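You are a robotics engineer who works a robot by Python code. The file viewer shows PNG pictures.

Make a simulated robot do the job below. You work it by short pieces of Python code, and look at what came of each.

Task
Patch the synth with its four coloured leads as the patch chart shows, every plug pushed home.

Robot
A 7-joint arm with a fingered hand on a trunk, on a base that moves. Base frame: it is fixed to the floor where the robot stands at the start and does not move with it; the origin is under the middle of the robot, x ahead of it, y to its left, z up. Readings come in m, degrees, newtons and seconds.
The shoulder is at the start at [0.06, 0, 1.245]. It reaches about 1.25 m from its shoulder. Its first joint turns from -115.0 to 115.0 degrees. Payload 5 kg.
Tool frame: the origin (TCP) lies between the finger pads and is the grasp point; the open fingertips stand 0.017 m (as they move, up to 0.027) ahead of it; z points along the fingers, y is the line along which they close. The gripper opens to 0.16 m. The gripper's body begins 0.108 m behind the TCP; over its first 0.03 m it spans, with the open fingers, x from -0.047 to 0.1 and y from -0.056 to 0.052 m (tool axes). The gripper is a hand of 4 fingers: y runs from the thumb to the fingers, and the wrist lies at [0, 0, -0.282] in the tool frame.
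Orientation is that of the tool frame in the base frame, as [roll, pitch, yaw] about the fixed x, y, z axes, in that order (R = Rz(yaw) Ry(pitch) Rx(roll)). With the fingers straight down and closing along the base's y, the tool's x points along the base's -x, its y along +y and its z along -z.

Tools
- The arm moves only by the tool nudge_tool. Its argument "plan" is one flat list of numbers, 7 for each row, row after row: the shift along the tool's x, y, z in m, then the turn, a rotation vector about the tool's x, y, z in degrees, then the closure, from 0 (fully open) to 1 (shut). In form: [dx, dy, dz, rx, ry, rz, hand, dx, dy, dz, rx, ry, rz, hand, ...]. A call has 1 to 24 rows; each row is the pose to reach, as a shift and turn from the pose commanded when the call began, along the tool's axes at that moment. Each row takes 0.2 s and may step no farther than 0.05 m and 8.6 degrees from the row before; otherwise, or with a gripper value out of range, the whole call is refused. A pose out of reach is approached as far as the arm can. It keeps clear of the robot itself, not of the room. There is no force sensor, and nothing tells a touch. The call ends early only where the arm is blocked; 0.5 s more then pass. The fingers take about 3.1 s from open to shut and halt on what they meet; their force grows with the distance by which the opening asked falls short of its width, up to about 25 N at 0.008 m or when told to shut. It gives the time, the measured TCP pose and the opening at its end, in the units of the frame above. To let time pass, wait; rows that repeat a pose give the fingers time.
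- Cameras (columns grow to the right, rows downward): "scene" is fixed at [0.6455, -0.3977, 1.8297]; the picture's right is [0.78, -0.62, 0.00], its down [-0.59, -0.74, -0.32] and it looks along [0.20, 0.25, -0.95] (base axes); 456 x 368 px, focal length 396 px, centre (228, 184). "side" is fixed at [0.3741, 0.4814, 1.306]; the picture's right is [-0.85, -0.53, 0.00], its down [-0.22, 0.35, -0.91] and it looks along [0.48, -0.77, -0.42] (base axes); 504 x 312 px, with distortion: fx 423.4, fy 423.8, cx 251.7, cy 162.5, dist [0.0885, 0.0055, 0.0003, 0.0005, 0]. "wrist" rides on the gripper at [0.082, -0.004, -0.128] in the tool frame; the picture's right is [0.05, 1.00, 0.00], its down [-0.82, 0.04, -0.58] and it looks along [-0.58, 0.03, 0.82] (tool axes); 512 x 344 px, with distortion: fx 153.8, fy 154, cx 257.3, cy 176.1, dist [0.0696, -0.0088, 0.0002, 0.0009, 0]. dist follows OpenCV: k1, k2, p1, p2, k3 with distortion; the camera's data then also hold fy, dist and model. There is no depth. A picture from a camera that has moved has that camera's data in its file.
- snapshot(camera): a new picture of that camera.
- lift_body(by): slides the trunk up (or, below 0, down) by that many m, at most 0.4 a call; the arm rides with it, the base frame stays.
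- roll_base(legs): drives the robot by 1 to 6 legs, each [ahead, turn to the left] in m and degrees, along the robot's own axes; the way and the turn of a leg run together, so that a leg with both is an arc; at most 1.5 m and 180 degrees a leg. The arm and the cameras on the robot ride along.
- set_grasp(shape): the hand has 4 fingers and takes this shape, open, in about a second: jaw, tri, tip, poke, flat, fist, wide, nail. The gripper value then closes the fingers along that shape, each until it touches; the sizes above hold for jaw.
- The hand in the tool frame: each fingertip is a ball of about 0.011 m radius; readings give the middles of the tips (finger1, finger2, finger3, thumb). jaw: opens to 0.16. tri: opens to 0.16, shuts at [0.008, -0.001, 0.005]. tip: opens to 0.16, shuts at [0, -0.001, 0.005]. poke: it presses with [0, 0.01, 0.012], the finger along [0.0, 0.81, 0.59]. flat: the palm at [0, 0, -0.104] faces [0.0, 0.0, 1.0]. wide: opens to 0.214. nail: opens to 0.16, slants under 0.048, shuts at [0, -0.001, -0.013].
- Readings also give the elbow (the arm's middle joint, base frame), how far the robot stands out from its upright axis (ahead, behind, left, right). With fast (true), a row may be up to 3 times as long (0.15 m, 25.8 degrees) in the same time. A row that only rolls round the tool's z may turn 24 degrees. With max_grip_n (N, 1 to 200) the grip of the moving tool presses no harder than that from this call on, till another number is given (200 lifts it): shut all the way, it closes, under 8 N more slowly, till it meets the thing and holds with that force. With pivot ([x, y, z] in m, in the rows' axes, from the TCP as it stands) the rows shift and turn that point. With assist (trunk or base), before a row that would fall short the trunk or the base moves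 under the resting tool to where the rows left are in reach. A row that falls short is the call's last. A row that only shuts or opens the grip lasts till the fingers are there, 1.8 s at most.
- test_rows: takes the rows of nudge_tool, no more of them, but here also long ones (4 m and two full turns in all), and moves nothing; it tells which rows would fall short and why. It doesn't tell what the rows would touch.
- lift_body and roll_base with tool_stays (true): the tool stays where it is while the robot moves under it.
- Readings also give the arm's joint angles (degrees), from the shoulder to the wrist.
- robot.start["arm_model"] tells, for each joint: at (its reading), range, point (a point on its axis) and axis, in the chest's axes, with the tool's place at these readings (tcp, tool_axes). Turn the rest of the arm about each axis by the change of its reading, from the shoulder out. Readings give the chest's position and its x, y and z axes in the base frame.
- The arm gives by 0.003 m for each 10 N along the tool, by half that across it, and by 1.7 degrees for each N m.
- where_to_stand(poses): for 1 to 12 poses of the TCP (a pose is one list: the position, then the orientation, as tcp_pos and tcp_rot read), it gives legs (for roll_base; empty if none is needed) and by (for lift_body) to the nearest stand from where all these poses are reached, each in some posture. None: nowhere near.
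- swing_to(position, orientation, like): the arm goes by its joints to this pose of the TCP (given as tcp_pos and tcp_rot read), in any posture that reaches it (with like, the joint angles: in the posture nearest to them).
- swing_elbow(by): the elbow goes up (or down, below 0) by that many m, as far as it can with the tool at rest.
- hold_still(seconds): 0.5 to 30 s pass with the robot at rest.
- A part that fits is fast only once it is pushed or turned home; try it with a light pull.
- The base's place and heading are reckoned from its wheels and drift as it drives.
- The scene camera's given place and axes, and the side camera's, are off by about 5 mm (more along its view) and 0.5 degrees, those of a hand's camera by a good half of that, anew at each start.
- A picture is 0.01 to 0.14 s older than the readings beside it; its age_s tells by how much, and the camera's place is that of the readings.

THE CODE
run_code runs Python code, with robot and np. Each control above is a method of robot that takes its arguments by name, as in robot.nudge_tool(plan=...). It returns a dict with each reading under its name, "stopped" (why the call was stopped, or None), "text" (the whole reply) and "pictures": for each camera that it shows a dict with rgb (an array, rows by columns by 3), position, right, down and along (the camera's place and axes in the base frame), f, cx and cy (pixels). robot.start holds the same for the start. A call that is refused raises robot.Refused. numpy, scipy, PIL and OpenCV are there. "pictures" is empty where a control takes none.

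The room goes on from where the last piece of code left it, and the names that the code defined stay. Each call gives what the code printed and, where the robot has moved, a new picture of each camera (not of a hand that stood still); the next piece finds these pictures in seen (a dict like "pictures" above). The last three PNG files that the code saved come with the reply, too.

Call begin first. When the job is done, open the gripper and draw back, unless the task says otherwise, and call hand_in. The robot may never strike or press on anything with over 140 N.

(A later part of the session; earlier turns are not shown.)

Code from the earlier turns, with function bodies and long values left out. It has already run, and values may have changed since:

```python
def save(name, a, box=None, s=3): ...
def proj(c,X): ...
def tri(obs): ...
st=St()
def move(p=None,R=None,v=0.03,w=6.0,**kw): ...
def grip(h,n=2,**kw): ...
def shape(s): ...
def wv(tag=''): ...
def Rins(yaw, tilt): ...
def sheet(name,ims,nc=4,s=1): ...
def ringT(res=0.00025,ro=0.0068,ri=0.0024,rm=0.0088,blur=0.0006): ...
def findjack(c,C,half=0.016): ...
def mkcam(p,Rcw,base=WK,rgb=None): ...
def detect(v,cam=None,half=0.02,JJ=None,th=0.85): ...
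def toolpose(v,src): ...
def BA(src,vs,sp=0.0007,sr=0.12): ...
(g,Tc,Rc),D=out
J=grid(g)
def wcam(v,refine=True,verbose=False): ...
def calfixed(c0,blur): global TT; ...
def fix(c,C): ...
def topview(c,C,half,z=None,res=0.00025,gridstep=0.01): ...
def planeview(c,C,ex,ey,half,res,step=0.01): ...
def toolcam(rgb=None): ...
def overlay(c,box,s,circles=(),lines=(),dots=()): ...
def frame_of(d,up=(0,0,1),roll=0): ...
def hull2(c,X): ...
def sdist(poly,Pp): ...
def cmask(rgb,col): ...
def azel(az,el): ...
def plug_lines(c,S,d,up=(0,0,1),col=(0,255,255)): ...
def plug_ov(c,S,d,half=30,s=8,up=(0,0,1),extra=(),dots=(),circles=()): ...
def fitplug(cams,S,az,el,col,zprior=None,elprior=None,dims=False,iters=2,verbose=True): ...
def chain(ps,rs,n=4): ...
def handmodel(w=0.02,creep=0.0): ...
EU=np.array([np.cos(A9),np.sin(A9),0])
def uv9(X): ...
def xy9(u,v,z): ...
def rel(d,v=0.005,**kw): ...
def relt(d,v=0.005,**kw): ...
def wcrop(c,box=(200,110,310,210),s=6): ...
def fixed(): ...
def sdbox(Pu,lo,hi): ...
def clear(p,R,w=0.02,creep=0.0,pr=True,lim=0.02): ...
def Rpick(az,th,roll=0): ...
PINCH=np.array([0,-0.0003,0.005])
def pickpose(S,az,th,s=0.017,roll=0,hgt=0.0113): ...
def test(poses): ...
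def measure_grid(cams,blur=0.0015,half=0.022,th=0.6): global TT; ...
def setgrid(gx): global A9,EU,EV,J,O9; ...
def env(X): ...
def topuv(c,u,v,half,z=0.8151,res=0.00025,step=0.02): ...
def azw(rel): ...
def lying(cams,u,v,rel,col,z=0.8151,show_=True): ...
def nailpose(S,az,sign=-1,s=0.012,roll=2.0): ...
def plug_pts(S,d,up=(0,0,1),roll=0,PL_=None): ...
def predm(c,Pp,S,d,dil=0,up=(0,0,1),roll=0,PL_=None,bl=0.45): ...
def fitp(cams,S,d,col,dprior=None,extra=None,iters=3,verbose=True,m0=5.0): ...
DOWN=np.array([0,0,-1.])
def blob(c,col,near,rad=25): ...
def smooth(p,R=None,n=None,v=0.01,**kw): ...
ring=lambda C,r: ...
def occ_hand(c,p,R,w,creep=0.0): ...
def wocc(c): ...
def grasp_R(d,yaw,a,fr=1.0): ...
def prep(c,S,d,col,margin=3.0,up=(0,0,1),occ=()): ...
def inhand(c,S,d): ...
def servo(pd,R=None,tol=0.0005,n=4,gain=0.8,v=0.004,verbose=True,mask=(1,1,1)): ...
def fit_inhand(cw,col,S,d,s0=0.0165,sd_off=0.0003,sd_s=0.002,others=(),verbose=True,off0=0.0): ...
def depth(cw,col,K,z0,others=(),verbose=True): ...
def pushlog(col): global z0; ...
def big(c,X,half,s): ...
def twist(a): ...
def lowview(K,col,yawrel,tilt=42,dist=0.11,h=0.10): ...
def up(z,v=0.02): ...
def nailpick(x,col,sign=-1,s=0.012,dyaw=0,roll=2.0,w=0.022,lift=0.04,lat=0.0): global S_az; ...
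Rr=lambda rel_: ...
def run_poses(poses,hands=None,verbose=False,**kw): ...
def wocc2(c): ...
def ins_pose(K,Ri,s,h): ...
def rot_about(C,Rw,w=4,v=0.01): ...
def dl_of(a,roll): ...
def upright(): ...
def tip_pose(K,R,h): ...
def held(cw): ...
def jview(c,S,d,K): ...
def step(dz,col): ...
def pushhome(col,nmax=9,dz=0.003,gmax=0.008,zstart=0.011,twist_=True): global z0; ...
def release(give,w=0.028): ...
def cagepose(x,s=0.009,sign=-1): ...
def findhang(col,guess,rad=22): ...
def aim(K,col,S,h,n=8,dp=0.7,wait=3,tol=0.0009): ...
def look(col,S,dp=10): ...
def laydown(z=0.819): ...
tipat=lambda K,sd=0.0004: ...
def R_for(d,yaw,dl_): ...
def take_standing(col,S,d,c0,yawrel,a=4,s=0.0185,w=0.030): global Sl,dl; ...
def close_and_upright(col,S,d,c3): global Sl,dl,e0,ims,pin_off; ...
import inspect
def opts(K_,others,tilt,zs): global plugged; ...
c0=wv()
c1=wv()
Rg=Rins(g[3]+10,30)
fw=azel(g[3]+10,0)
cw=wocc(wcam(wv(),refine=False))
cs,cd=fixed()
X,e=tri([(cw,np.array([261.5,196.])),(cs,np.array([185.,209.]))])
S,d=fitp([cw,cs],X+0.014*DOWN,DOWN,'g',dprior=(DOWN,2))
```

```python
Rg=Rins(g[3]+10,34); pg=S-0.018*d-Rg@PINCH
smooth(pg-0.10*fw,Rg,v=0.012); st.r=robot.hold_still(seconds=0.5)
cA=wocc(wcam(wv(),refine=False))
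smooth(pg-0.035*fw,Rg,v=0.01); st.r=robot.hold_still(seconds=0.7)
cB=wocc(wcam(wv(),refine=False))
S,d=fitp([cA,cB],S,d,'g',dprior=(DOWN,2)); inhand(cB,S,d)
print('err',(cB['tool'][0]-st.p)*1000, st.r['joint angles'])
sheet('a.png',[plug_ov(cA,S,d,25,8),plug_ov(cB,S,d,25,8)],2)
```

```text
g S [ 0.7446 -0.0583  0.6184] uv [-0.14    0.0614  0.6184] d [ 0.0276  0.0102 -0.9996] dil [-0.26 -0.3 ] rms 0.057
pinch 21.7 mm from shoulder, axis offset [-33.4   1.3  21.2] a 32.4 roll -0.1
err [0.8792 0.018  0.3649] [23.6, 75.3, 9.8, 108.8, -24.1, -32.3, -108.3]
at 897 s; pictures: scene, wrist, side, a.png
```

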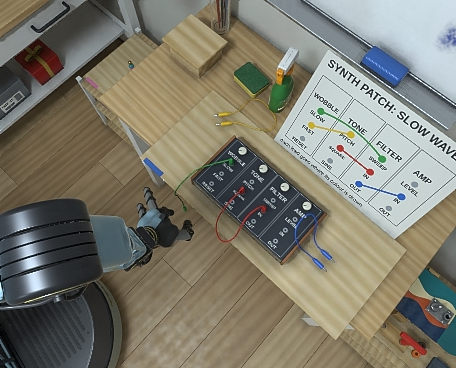

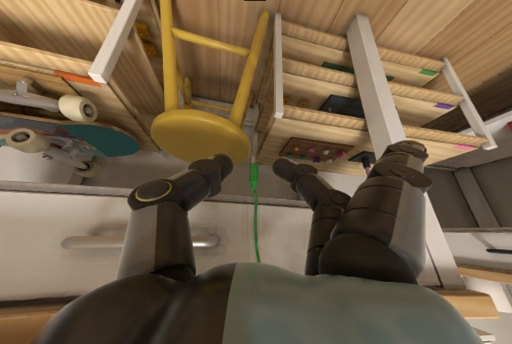

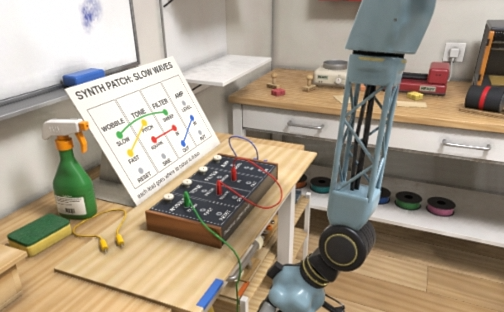

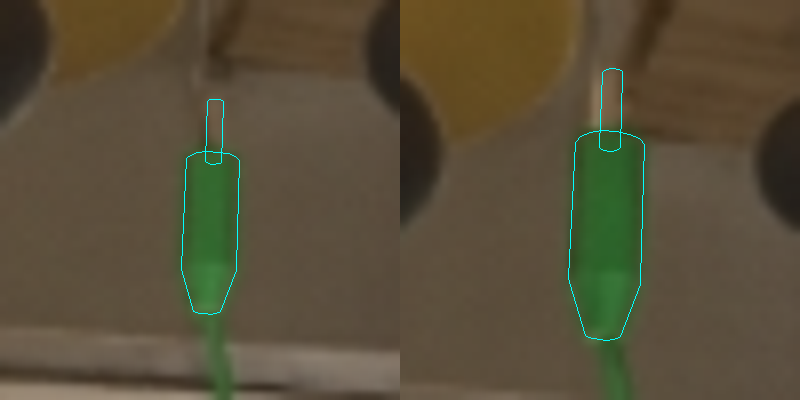

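```python
d=DOWN*0.5+d*0.5; d/=np.linalg.norm(d)
err=cB['tool'][0]-st.p
pg=S-0.018*d-Rg@PINCH; clear(pg,Rg,0.04,lim=0.04)
smooth(pg-err-0.003*fw,Rg,v=0.006); st.r=robot.hold_still(seconds=1.0)
cC=wocc(wcam(wv(),refine=False))
S1,d1=fitp([cC],S,DOWN,'g',dprior=(DOWN,0.5)); inhand(cC,S1,d1)
S2,d2=fitp([cA,cB,cC],S,DOWN,'g',dprior=(DOWN,1)); inhand(cC,S2,d2)
cs,cd=fixed(); S3,d3=fitp([cC,cs],S,DOWN,'g',dprior=(DOWN,1)); inhand(cC,S3,d3)
sheet('a.png',[plug_ov(cC,S1,d1,25,8),plug_ov(cC,S2,d2,25,8),plug_ov(cs,S2,d2,25,8)],3)
```

```text
{'thumbtip': (25.2, 'bench'), 'fingtip': (36.5, 'bench'), 'thumb': (31.1, 'bench'), 'idle3': (38.4, 'bench'), 'body': (19.1, 'board')}
g S [ 0.7437 -0.0589  0.6179] uv [-0.141   0.0609  0.6179] d [ 0.0033 -0.0112 -0.9999] dil [-0.35] rms 0.055
pinch 17.5 mm from shoulder, axis offset [-2.5 -0.7  1.7] a 34.1 roll -0.8
g S [ 0.7433 -0.0589  0.6185] uv [-0.1414  0.061   0.6185] d [ 0.0096 -0.005  -0.9999] dil [-0.3  -0.35 -0.36] rms 0.064
pinch 16.9 mm from shoulder, axis offset [-2.1 -0.6  1.4] a 33.6 roll -0.6
g S [ 0.7397 -0.0601  0.6201] uv [-0.1451  0.0603  0.6201] d [-0.0013 -0.0119 -0.9999] dil [-0.55 -0.75] rms 0.09
pinch 15.4 mm from shoulder, axis offset [ 0.9 -0.6 -0.6] a 34.4 roll -0.8
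at 900 s; pictures: scene, wrist, side, a.png
```

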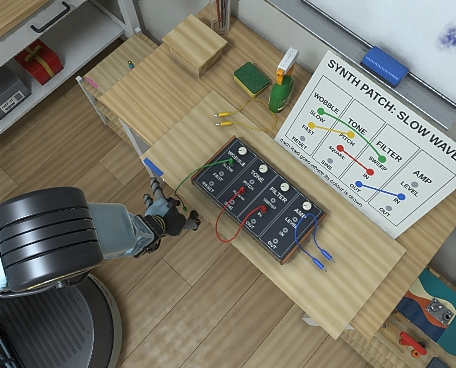

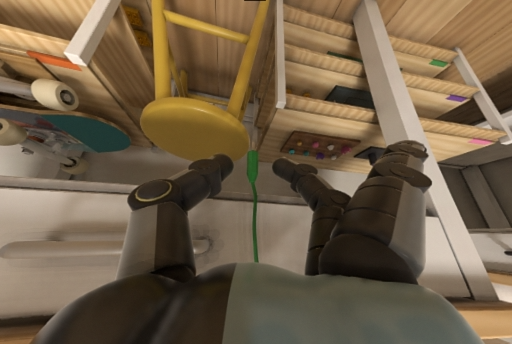

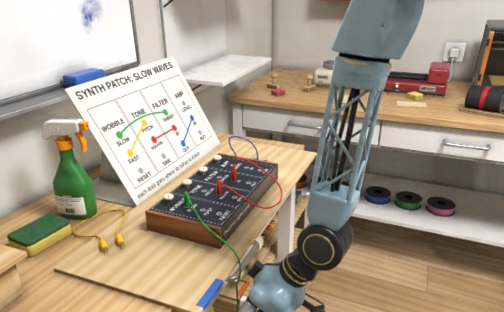

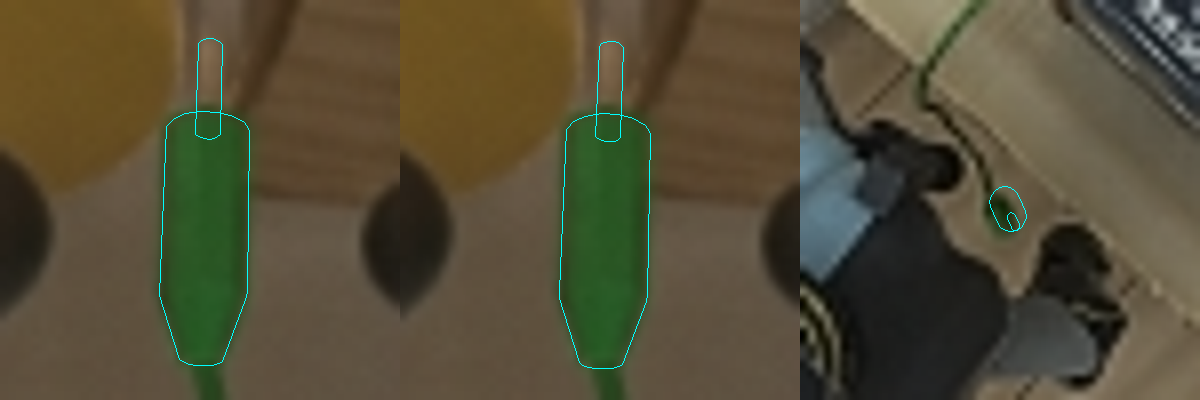

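```python
p_,R_=cC['tool']; ft=np.array(st.r['fingertips']); print(ft)
def circ(c,X,r):
    a=X-c['position'] if 'position' in c else None
    a/=np.linalg.norm(a); _,e1,e2=frame_of(a); t=np.linspace(0,2*np.pi,40)[:,None]
    return X+r*(np.cos(t)*e1+np.sin(t)*e2)
print(cs.keys())
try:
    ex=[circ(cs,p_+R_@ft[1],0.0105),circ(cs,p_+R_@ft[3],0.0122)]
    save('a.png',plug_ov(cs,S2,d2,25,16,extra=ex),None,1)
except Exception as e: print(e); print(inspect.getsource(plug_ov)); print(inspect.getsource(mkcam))
```

```text
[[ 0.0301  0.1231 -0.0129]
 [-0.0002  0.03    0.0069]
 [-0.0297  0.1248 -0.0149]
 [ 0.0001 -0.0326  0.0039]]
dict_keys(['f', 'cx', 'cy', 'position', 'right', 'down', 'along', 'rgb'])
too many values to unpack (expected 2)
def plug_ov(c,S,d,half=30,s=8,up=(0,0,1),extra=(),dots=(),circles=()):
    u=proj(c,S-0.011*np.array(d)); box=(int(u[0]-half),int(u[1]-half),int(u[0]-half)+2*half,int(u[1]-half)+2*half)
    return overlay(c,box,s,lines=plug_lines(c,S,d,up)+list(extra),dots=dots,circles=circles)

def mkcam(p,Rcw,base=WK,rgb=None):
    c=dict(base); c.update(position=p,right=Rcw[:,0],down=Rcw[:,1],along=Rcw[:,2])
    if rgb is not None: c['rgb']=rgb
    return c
at 900 s; pictures: none, as the robot has not moved
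```

```python
import cv2
u=proj(cs,S2-0.011*d2); box=(int(u[0]-25),int(u[1]-25),int(u[0]-25)+50,int(u[1]-25)+50)
im=np.ascontiguousarray(plug_ov(cs,S2,d2,25,16)).astype(np.uint8)
for X,r in((p_+R_@ft[1],0.0105),(p_+R_@ft[3],0.0122)):
    P=np.array([proj(cs,q) for q in circ(cs,X,r)]); P=(P+0.5-np.array(box[:2]))*16
    cv2.polylines(im,[P.astype(np.int32)],True,(255,0,255),1)
save('a.png',im,None,1)
```

```text
at 900 s; pictures: a.png
```

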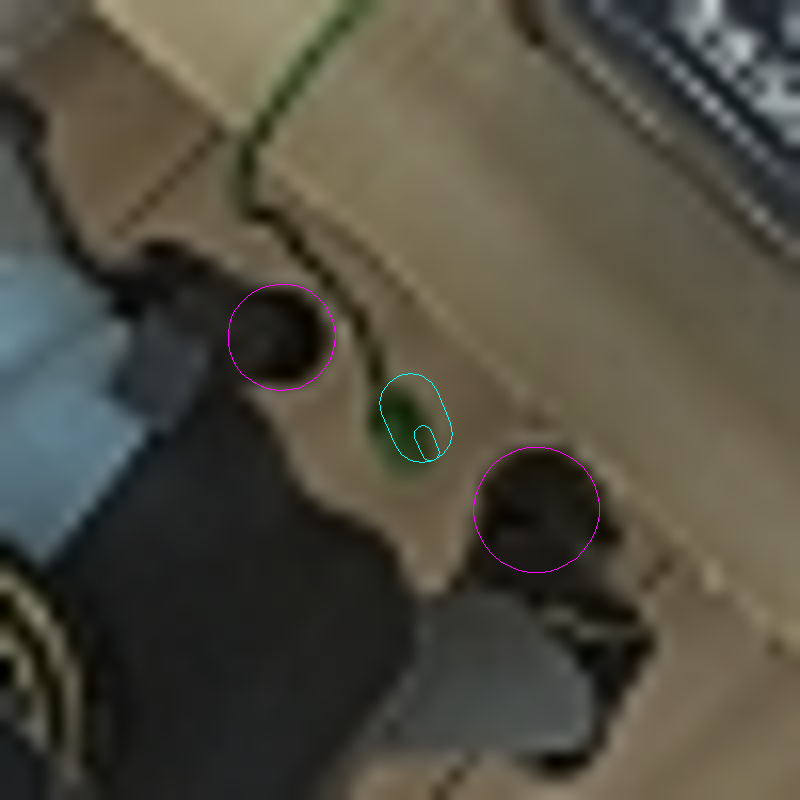

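```python
rel(0.0012*fw-0.0006*st.R[:,1]+[0,0,0.001],0.002); st.r=robot.hold_still(seconds=0.5)
grip(1-0.018/0.16,1); c1=wocc(wcam(wv(),refine=False)); grip(1.0,1,max_grip_n=7); st.r=robot.hold_still(seconds=0.7)
print(st.r['gripper_width'],st.r['fingertips'])
c2=wocc(wcam(wv(),refine=False)); K=(2,0)
S4,d4=fit_inhand(c2,'g',S2,DOWN,s0=0.018)
sheet('a.png',[wcrop(c1),wcrop(c2),plug_ov(c2,S4,d4,50,6)],3)
```

```text
0.0 [[0.03, 0.1237, -0.0149], [-0.0004, 0.0073, 0.0054], [-0.03, 0.1242, -0.0151], [-0.0002, -0.0122, 0.0048]]
pinch 24.4 mm from shoulder, axis offset [0.  0.4 0. ] a 46.8 roll -6.4
   tip-jack (u,v,z) mm [-149.83  203.73 -254.92] lean u,v deg [-11.2  -8.4]
Traceback (most recent call last):
  File "code103", line 6, in <module>
    sheet('a.png',[wcrop(c1),wcrop(c2),plug_ov(c2,S4,d4,50,6)],3)
    ~~~~~^^^^^^^^^^^^^^^^^^^^^^^^^^^^^^^^^^^^^^^^^^^^^^^^^^^^^^^^
  File "code8", line 15, in sheet
    for i,im in enumerate(ims): A[i//nc*h:(i//nc+1)*h,i%nc*w:(i%nc+1)*w]=im
                                ~^^^^^^^^^^^^^^^^^^^^^^^^^^^^^^^^^^^^^^^
ValueError: could not broadcast input array from shape (600,600,3) into shape (600,660,3)
at 906 s; pictures: scene, wrist, side
```

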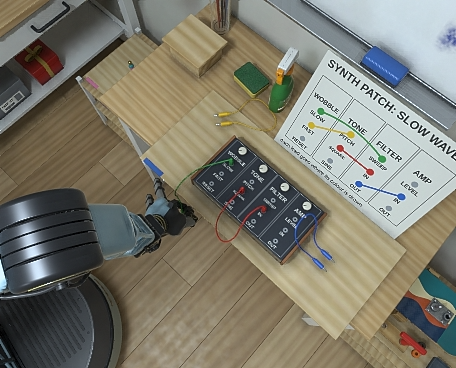

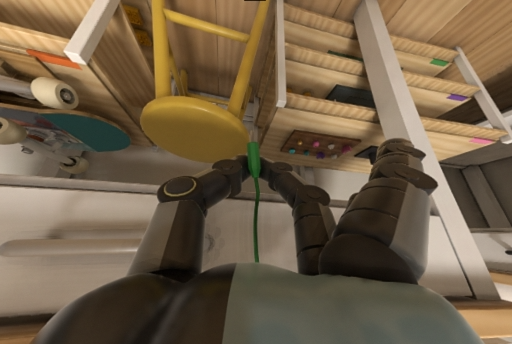

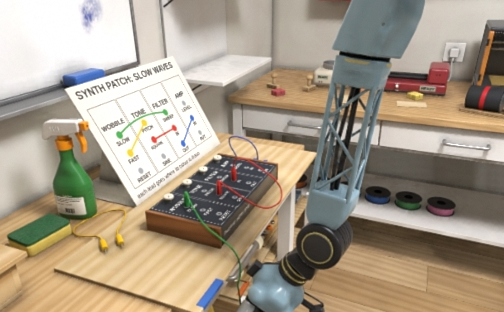

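```python
grip(1-0.03/0.16,2,max_grip_n=200); st.r=robot.hold_still(seconds=3)
c3=wocc(wcam(wv(),refine=False)); cs,cd=fixed()
S1,d1=fitp([c3],S2,DOWN,'g',dprior=(DOWN,0.5)); inhand(c3,S1,d1)
S3,d3=fitp([c3,cs],S2,DOWN,'g',dprior=(DOWN,1)); inhand(c3,S3,d3)
sheet('a.png',[wcrop(cc,(215,125,295,205),6) for cc in (cC,c1,c2,c3)],4)
p_,R_=c3['tool']; ft=np.array(st.r['fingertips'])
sheet('b.png',[plug_ov(c3,S1,d1,25,12),plug_ov(c3,S3,d3,25,12),plug_ov(cs,S3,d3,25,12,circles=[(p_+R_@ft[1],0.0105,'magenta'),(p_+R_@ft[3],0.0122,'magenta')])],3)
```

```text
g S [ 0.7385 -0.0601  0.6213] uv [-0.1463  0.0605  0.6213] d [ 0.0039 -0.1157 -0.9933] dil [-0.64] rms 0.111
pinch 15.4 mm from shoulder, axis offset [ 3.   2.  -1.9] a 36.1 roll -6.5
g S [ 0.7394 -0.0599  0.6208] uv [-0.1454  0.0606  0.6208] d [-0.0054 -0.1248 -0.9922] dil [-0.6 -0.7] rms 0.1
pinch 15.9 mm from shoulder, axis offset [ 2.1  2.  -1.3] a 36.7 roll -6.8
at 910 s; pictures: scene, wrist, side, a.png, b.png
```

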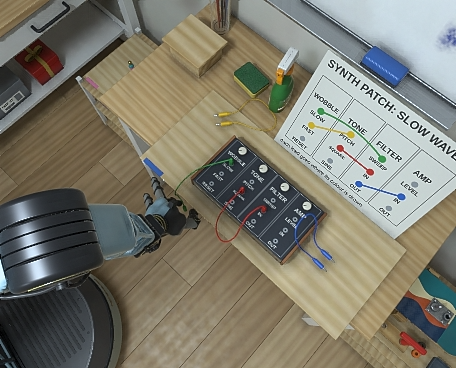

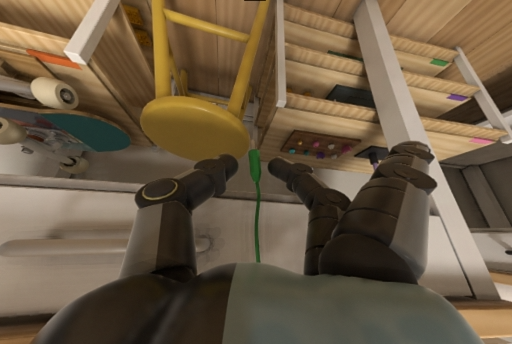

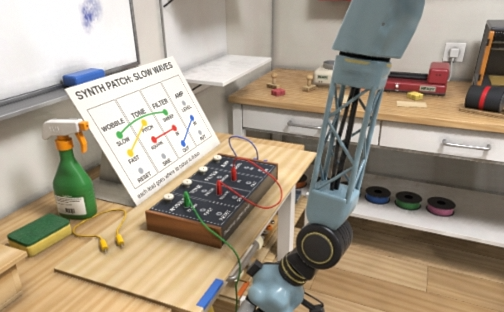

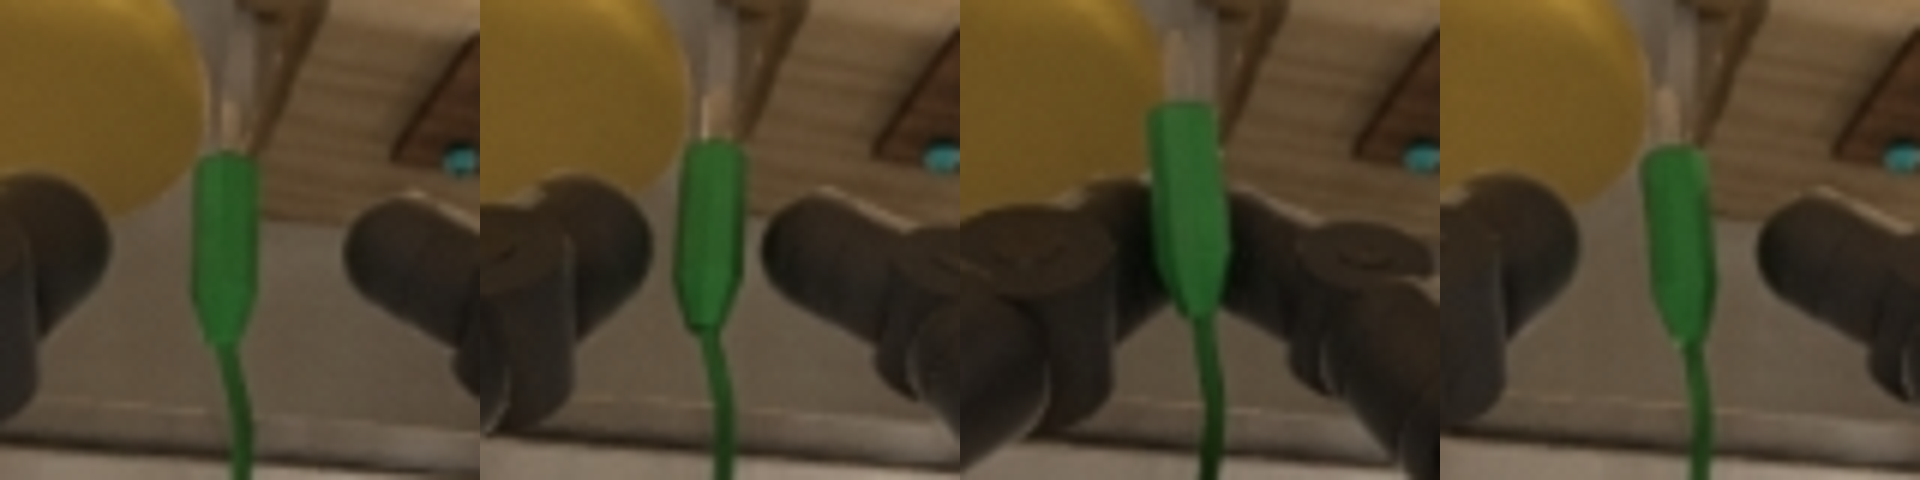

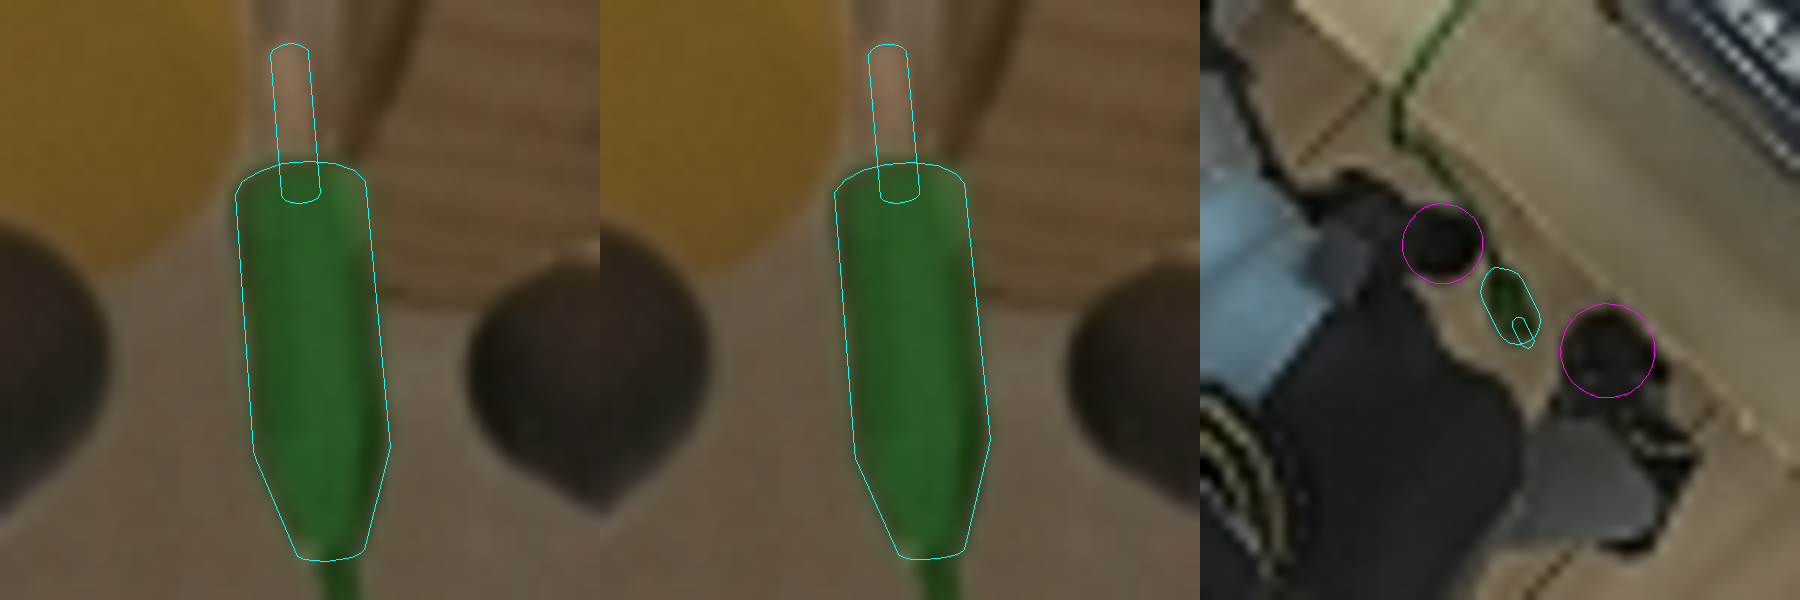

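```python
S,d=S3,d3
err=c3['tool'][0]-st.p
pg=S-0.018*d-c3['tool'][1]@(PINCH+[0,0.0005,0])
print((pg-c3['tool'][0])*1000)
move(pg-err,Rg,v=0.002); st.r=robot.hold_still(seconds=1.0)
grip(1-0.018/0.16,1); st.r=robot.hold_still(seconds=1.0)
c3=wocc(wcam(wv(),refine=False)); cs,cd=fixed()
S1,d1=fitp([c3],S,DOWN,'g',dprior=(DOWN,1)); inhand(c3,S1,d1)
S3,d3=fitp([c3,cs],S,DOWN,'g',dprior=(DOWN,1)); inhand(c3,S3,d3)
p_,R_=c3['tool']; ft=np.array(st.r['fingertips']); print(ft)
sheet('b.png',[plug_ov(c3,S1,d1,25,12),plug_ov(c3,S3,d3,25,12),plug_ov(cs,S3,d3,25,12,circles=[(p_+R_@ft[1],0.0105,'magenta'),(p_+R_@ft[3],0.0122,'magenta')])],3)
```

```text
[-2.7807  0.9292  1.9901]
g S [ 0.7414 -0.059   0.6194] uv [-0.1433  0.0612  0.6194] d [ 0.0032 -0.1315 -0.9913] dil [-0.51] rms 0.085
pinch 18.7 mm from shoulder, axis offset [-1.6  0.2  1.2] a 36.4 roll -7.3
g S [ 0.7411 -0.0591  0.6198] uv [-0.1436  0.0611  0.6198] d [ 0.0423 -0.1183 -0.9921] dil [-0.53 -0.74] rms 0.107
pinch 18.4 mm from shoulder, axis offset [-0.7  0.2  0.5] a 34.0 roll -7.3
[[ 0.0298  0.1257 -0.0146]
 [ 0.0005  0.0197  0.0073]
 [-0.0294  0.1227 -0.0127]
 [-0.0001 -0.0219  0.0042]]
at 915 s; pictures: scene, wrist, side, b.png
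```

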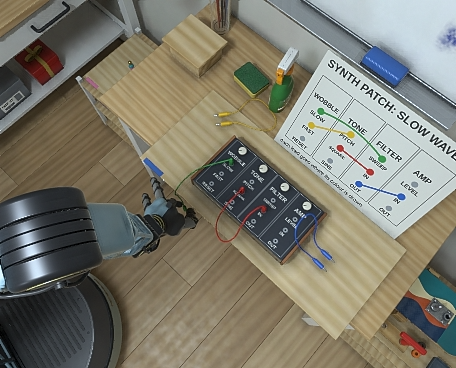

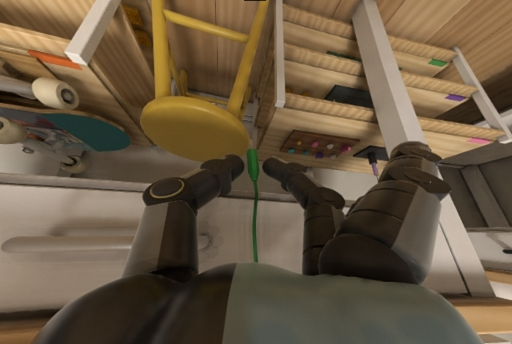

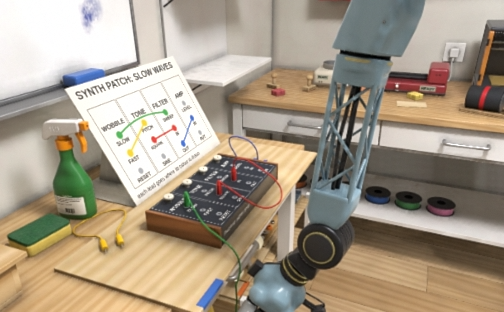

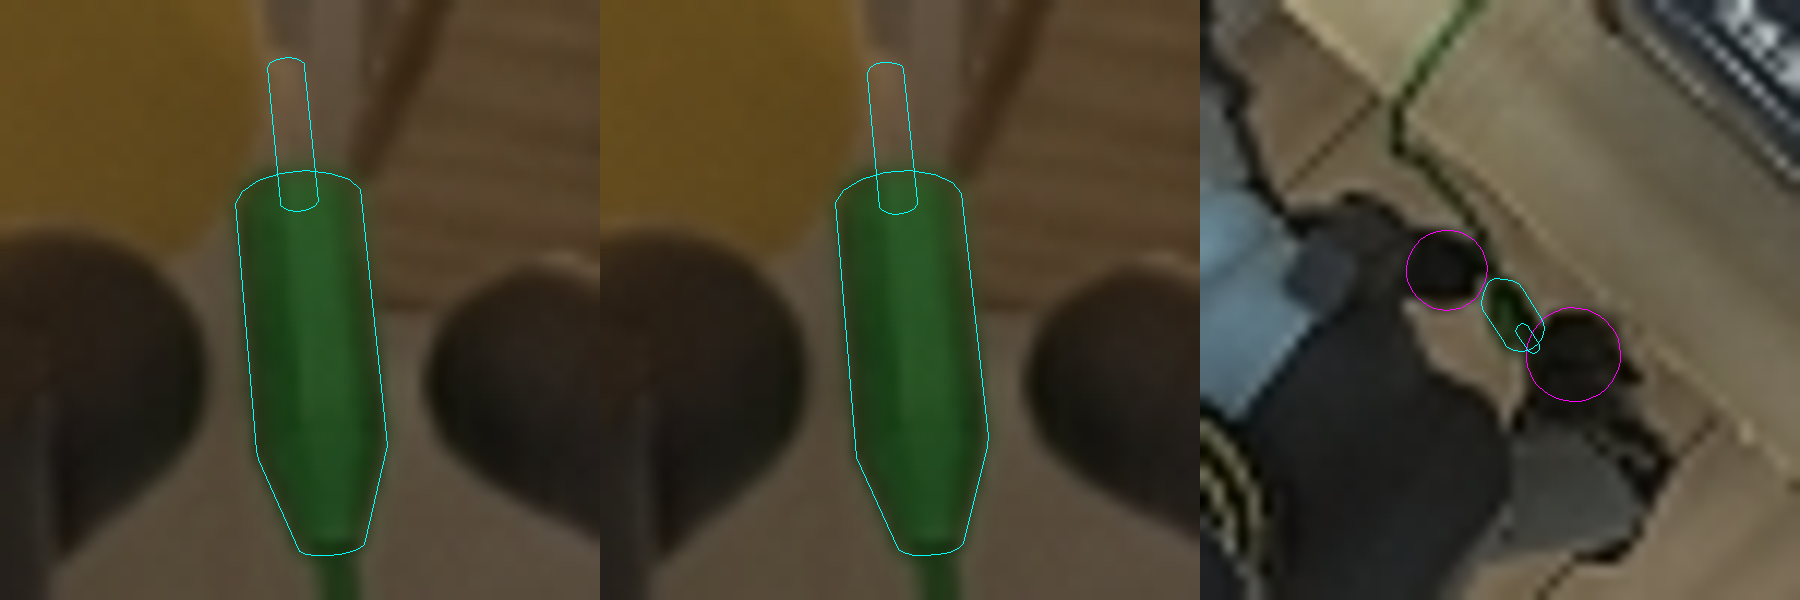

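```python
rel(0.0004*fw,0.002); grip(1.0,1,max_grip_n=7); st.r=robot.hold_still(seconds=0.7)
print(st.r['gripper_width'],st.r['fingertips'])
c2=wocc(wcam(wv(),refine=False))
S4,d4=fit_inhand(c2,'g',S3,d3,s0=0.018)
sheet('a.png',[wcrop(c2,(205,115,305,215),6),plug_ov(c2,S4,d4,50,6)],2)
```

```text
0.0063 [[0.0301, 0.0985, 0.0029], [-0.0003, 0.0137, 0.007], [-0.0307, 0.1034, 0.0023], [-0.0003, -0.0157, 0.0047]]
pinch 18.8 mm from shoulder, axis offset [0. 0. 0.] a 34.1 roll -5.7
   tip-jack (u,v,z) mm [-143.32  206.9  -246.72] lean u,v deg [ 1.  -5.5]
at 917 s; pictures: scene, wrist, side, a.png
```

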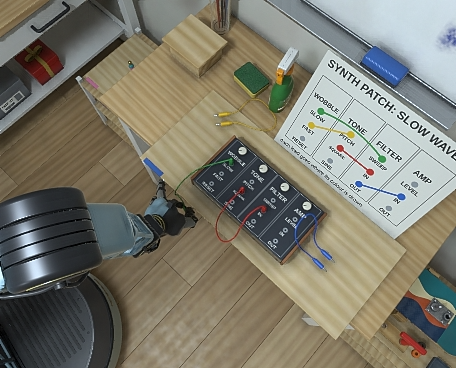

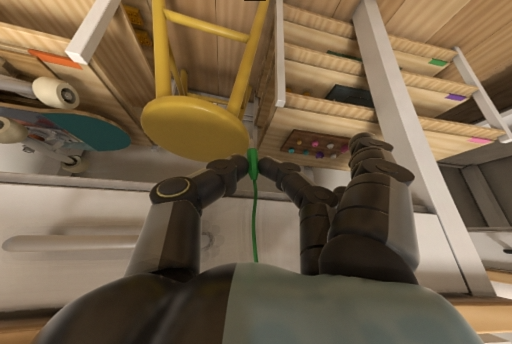

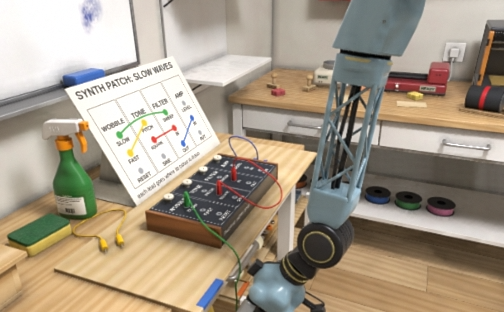

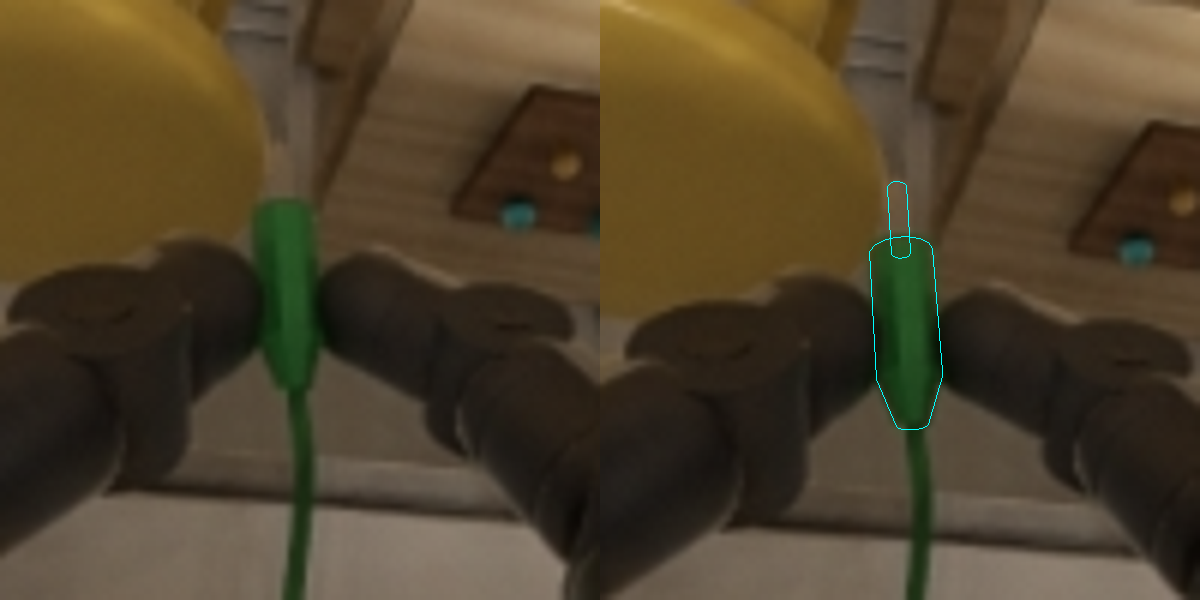

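```python
dl=dl_of(34.1,-5.0); Sl=PINCH+np.array([0.0,0.0005,0])+0.0186*dl
smooth(xy9(-0.225,0.055,0.69),Rg,v=0.008)
smooth(xy9(-0.235,0.05,0.84),Rg,v=0.012)
smooth(xy9(-0.19,0.03,1.0),Rg,v=0.012)
print(st.r['joint angles'],st.r['gripper_width'])
smooth(xy9(-0.02,-0.02,1.13),Rg,v=0.012)
st.r=robot.hold_still(seconds=0.7)
print(st.r['joint angles'],st.r['gripper_width'])
```

```text
[42.5, 35.9, 30.5, 126.2, -35.4, -6.4, -93.7] 0.0063
[47.1, 42.9, 47.1, 97.5, -29.8, 22.5, -100.4] 0.0063
at 931 s; pictures: scene, wrist, side
```

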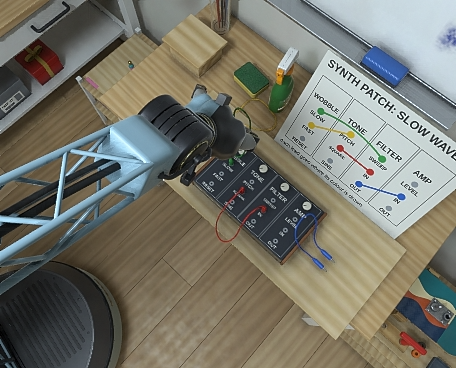

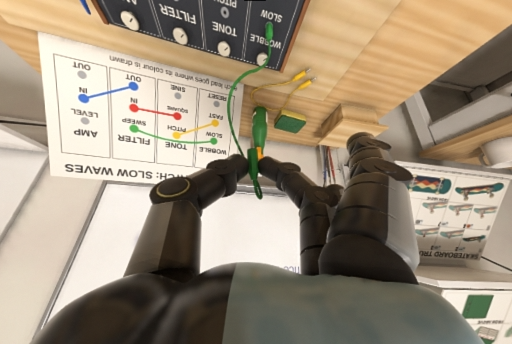

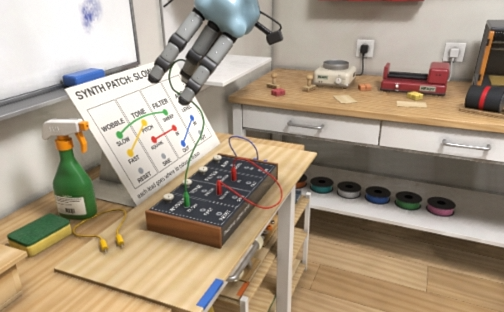

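```python
Rg2=Rins(g[3]+22,34)
smooth(xy9(0.07,-0.08,1.07),Rg2,v=0.01)
smooth(xy9(0.07,-0.12,0.98),Rg2,v=0.01)
st.r=robot.hold_still(seconds=0.7)
print(st.r['joint angles'],st.r['gripper_width'])
cs,cd=fixed(); save('a.png',cd['rgb'],(80,60,330,270),4)
```

```text
[45.9, 70.0, 51.8, 70.4, -33.9, 33.9, -125.4] 0.0063
at 937 s; pictures: scene, wrist, side, a.png
```

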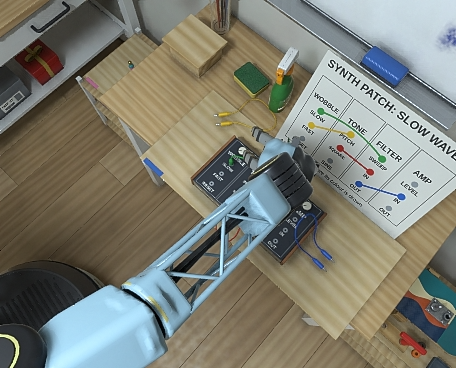

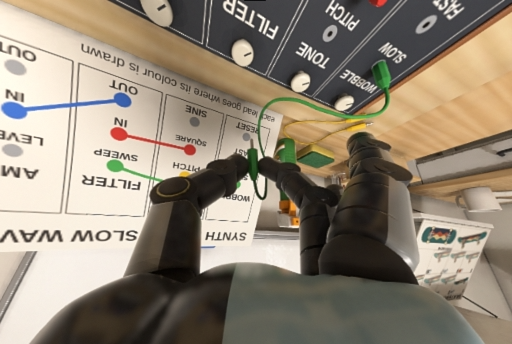

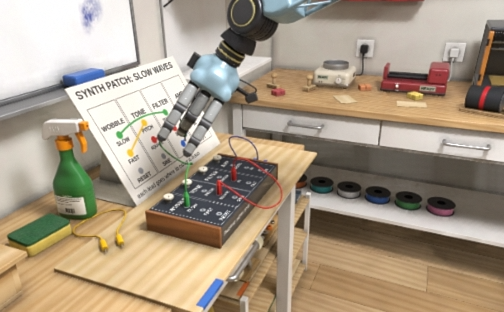

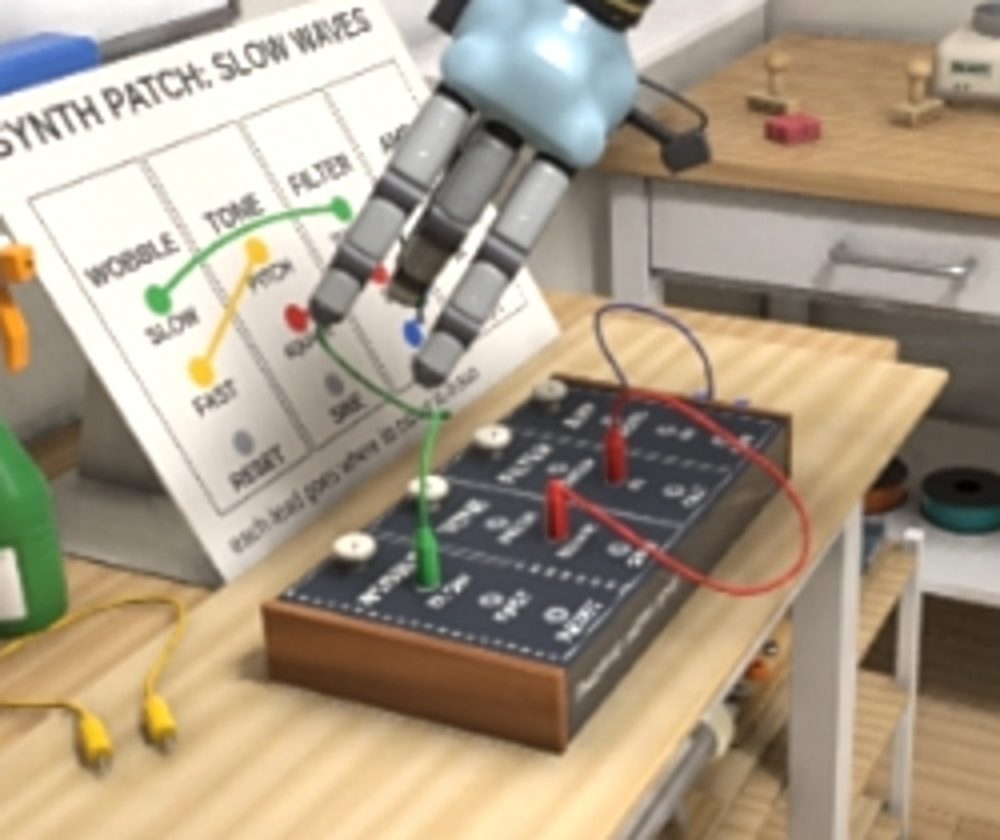

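```python
K=(2,0); Ri=upright(); p=tip_pose(K,Ri,0.003); clear(p,Ri,0.009,1); clear(p-[0,0,0.007],Ri,0.009,1)
smooth(p+[0,0,0.05]+0.02*EU,Ri,v=0.008); smooth(p+[0,0,0.025],Ri,v=0.006); st.r=robot.hold_still(seconds=0.7)
cw=wocc(wcam(wv())); Sx,dx_=held(cw); S4,d4=fit_inhand(cw,'g',Sx,dx_,s0=0.0186,sd_s=0.001)
cs,cd=fixed(); print(st.r['joint angles'],st.r['gripper_width'],cw['n'])
sheet('a.png',[plug_ov(cw,S4,d4,40,8),plug_ov(cd,S4,d4,40,8)],2)
```

```text
{'fingtip': (17.8, 'plugs'), 'fing': (15.6, 'plugs'), 'idle1': (5.2, 'plugs')}
{'thumbtip': (15.6, 'synth'), 'fingtip': (17.8, 'plugs'), 'fing': (13.1, 'plugs'), 'idle1': (5.2, 'plugs')}
pinch 19.8 mm from shoulder, axis offset [ 0.1  0.1 -0. ] a 34.0 roll -4.0
   tip-jack (u,v,z) mm [ 0.76  0.07 26.67] lean u,v deg [-0.1  1.1]
[54.1, 74.0, 53.6, 76.2, -32.7, 33.1, -130.8] 0.0063 6
at 942 s; pictures: scene, wrist, side, a.png
```

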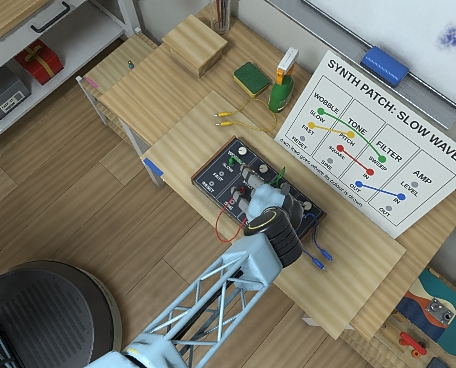

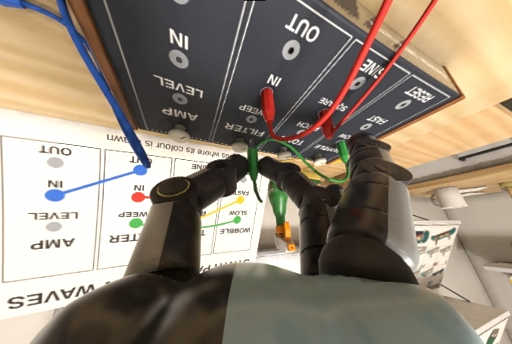

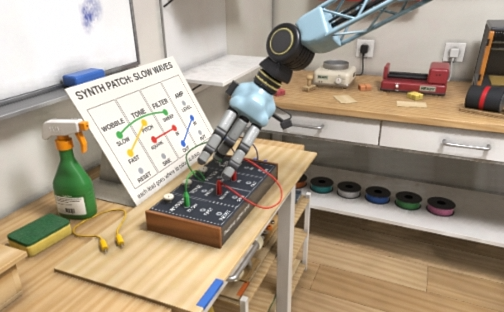

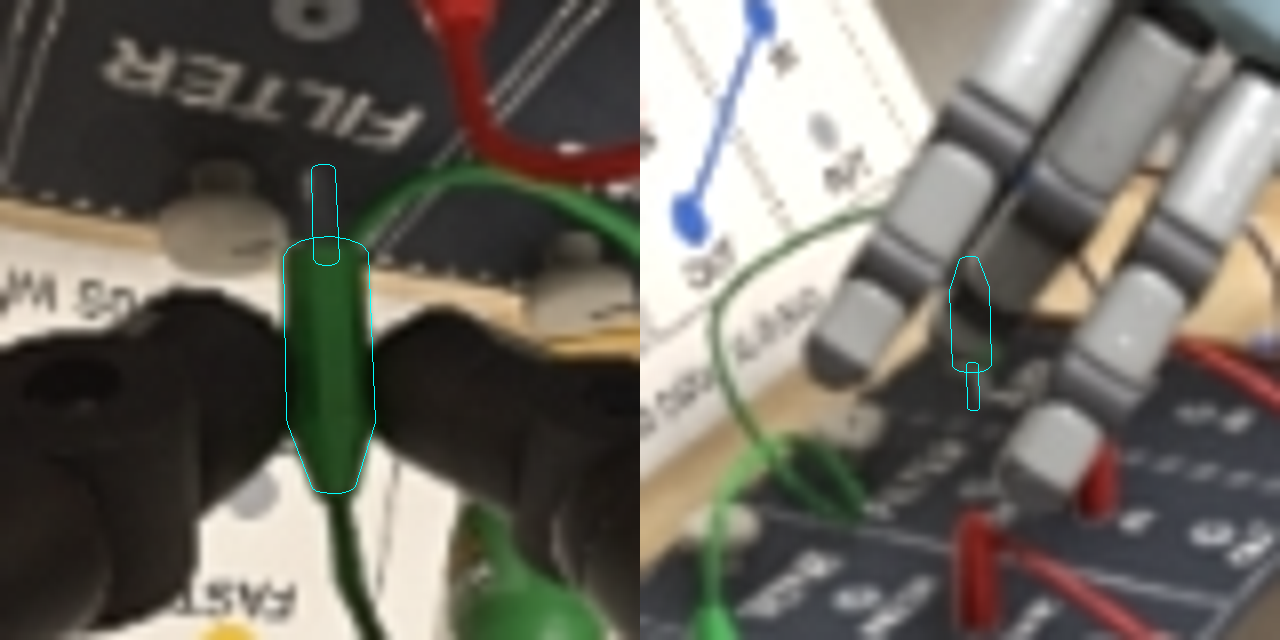

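```python
dl=dl_of(34.0,-4.5); Sl=PINCH+np.array([0.0,0.0005,0])+0.019*dl
Ri=upright(); p=tip_pose(K,Ri,0.004)
err=cw['tool'][0]-st.p; smooth(p-err,Ri,v=0.004); st.r=robot.hold_still(seconds=0.5)
cb=wocc(servo(p)); e0=cb['tool'][0]-st.p
Sx,dx_=held(cb); S4,d4=fit_inhand(cb,'g',Sx,dx_,s0=0.019,sd_s=0.001); print(st.r['gripper_width'],st.r['fingertips'])
cs,cd=fixed()
sheet('a.png',[plug_ov(cb,S4,d4,40,8,extra=[ring(J[K],0.006)]),plug_ov(cd,S4,d4,40,8)],2); save('b.png',jview(cb,S4,d4,K),None,1)
```

```text
servo 2 left [ 0.02 -0.36 -0.07] n 5
pinch 20.1 mm from shoulder, axis offset [0.  0.2 0. ] a 25.9 roll -4.6
   tip-jack (u,v,z) mm [4.63 1.81 3.27] lean u,v deg [7.5 2.9]
0.0063 [[0.0301, 0.0973, 0.0038], [-0.0003, 0.0137, 0.007], [-0.0296, 0.0949, 0.0052], [-0.0003, -0.0157, 0.0047]]
at 946 s; pictures: scene, wrist, side, a.png, b.png
```

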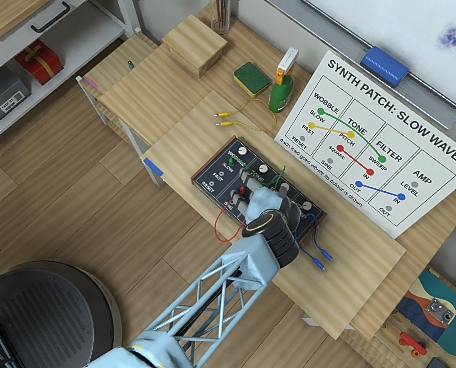

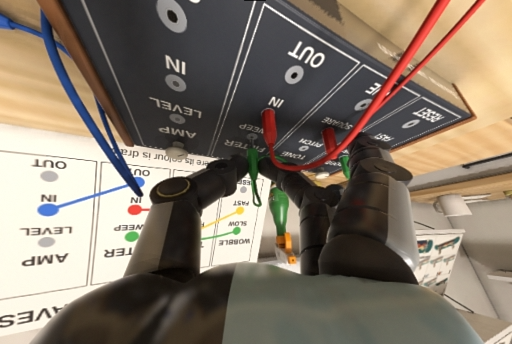

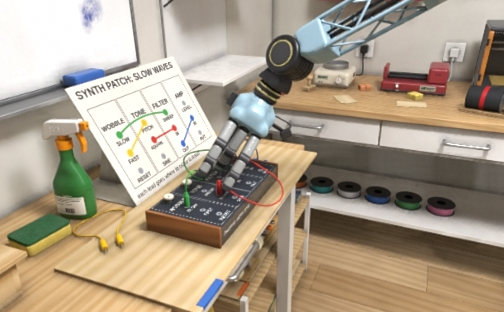

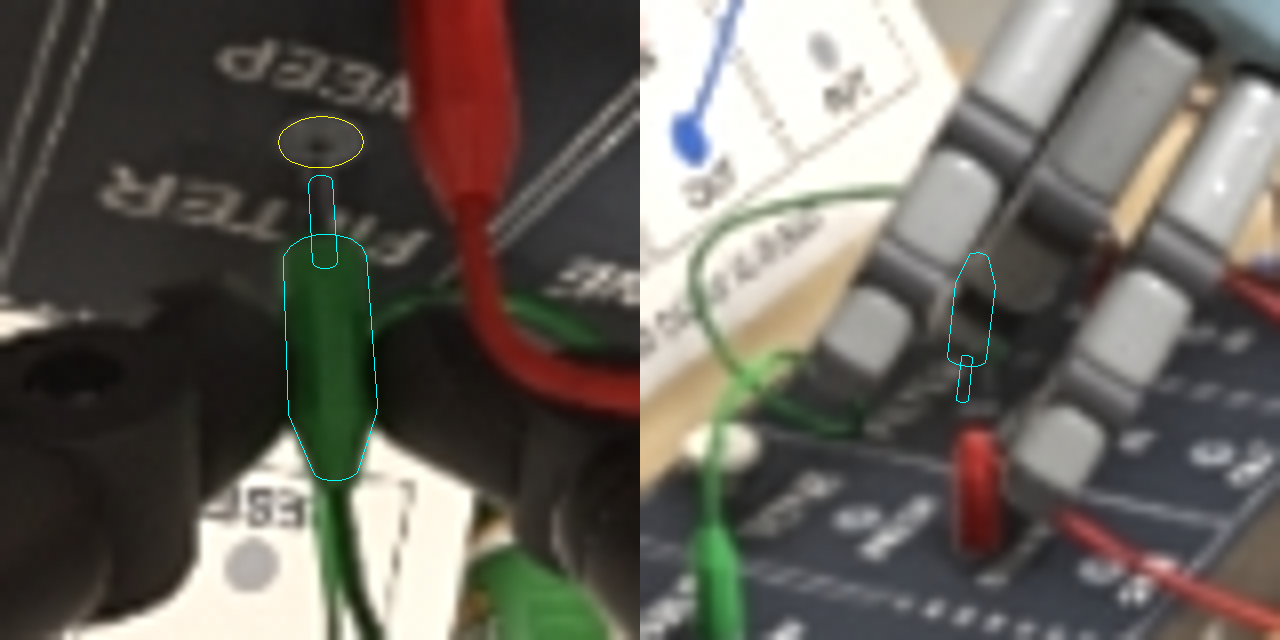

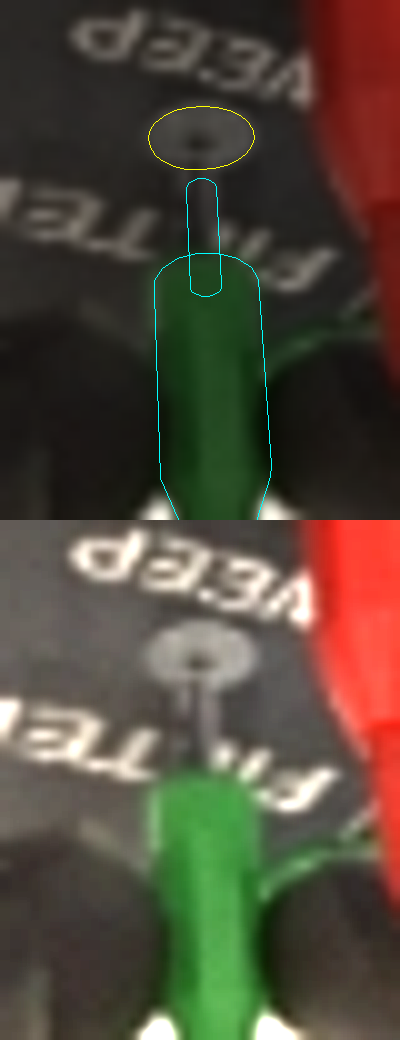

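```python
def hv(c,gain=True):
    box=(233,130,273,190); S_,d_=held(c); raw=overlay(c,box,10).astype(float); k=255/np.percentile(raw[100:500,120:280],97)
    return np.concatenate([np.clip(overlay(c,box,10,lines=plug_lines(c,S_,d_))*k,0,255).astype(np.uint8),np.clip(raw*k,0,255).astype(np.uint8)],0)
sheet('a.png',[hv(cc) for cc in (c2,cw,cb)],3)
```

```text
at 946 s; pictures: a.png
```

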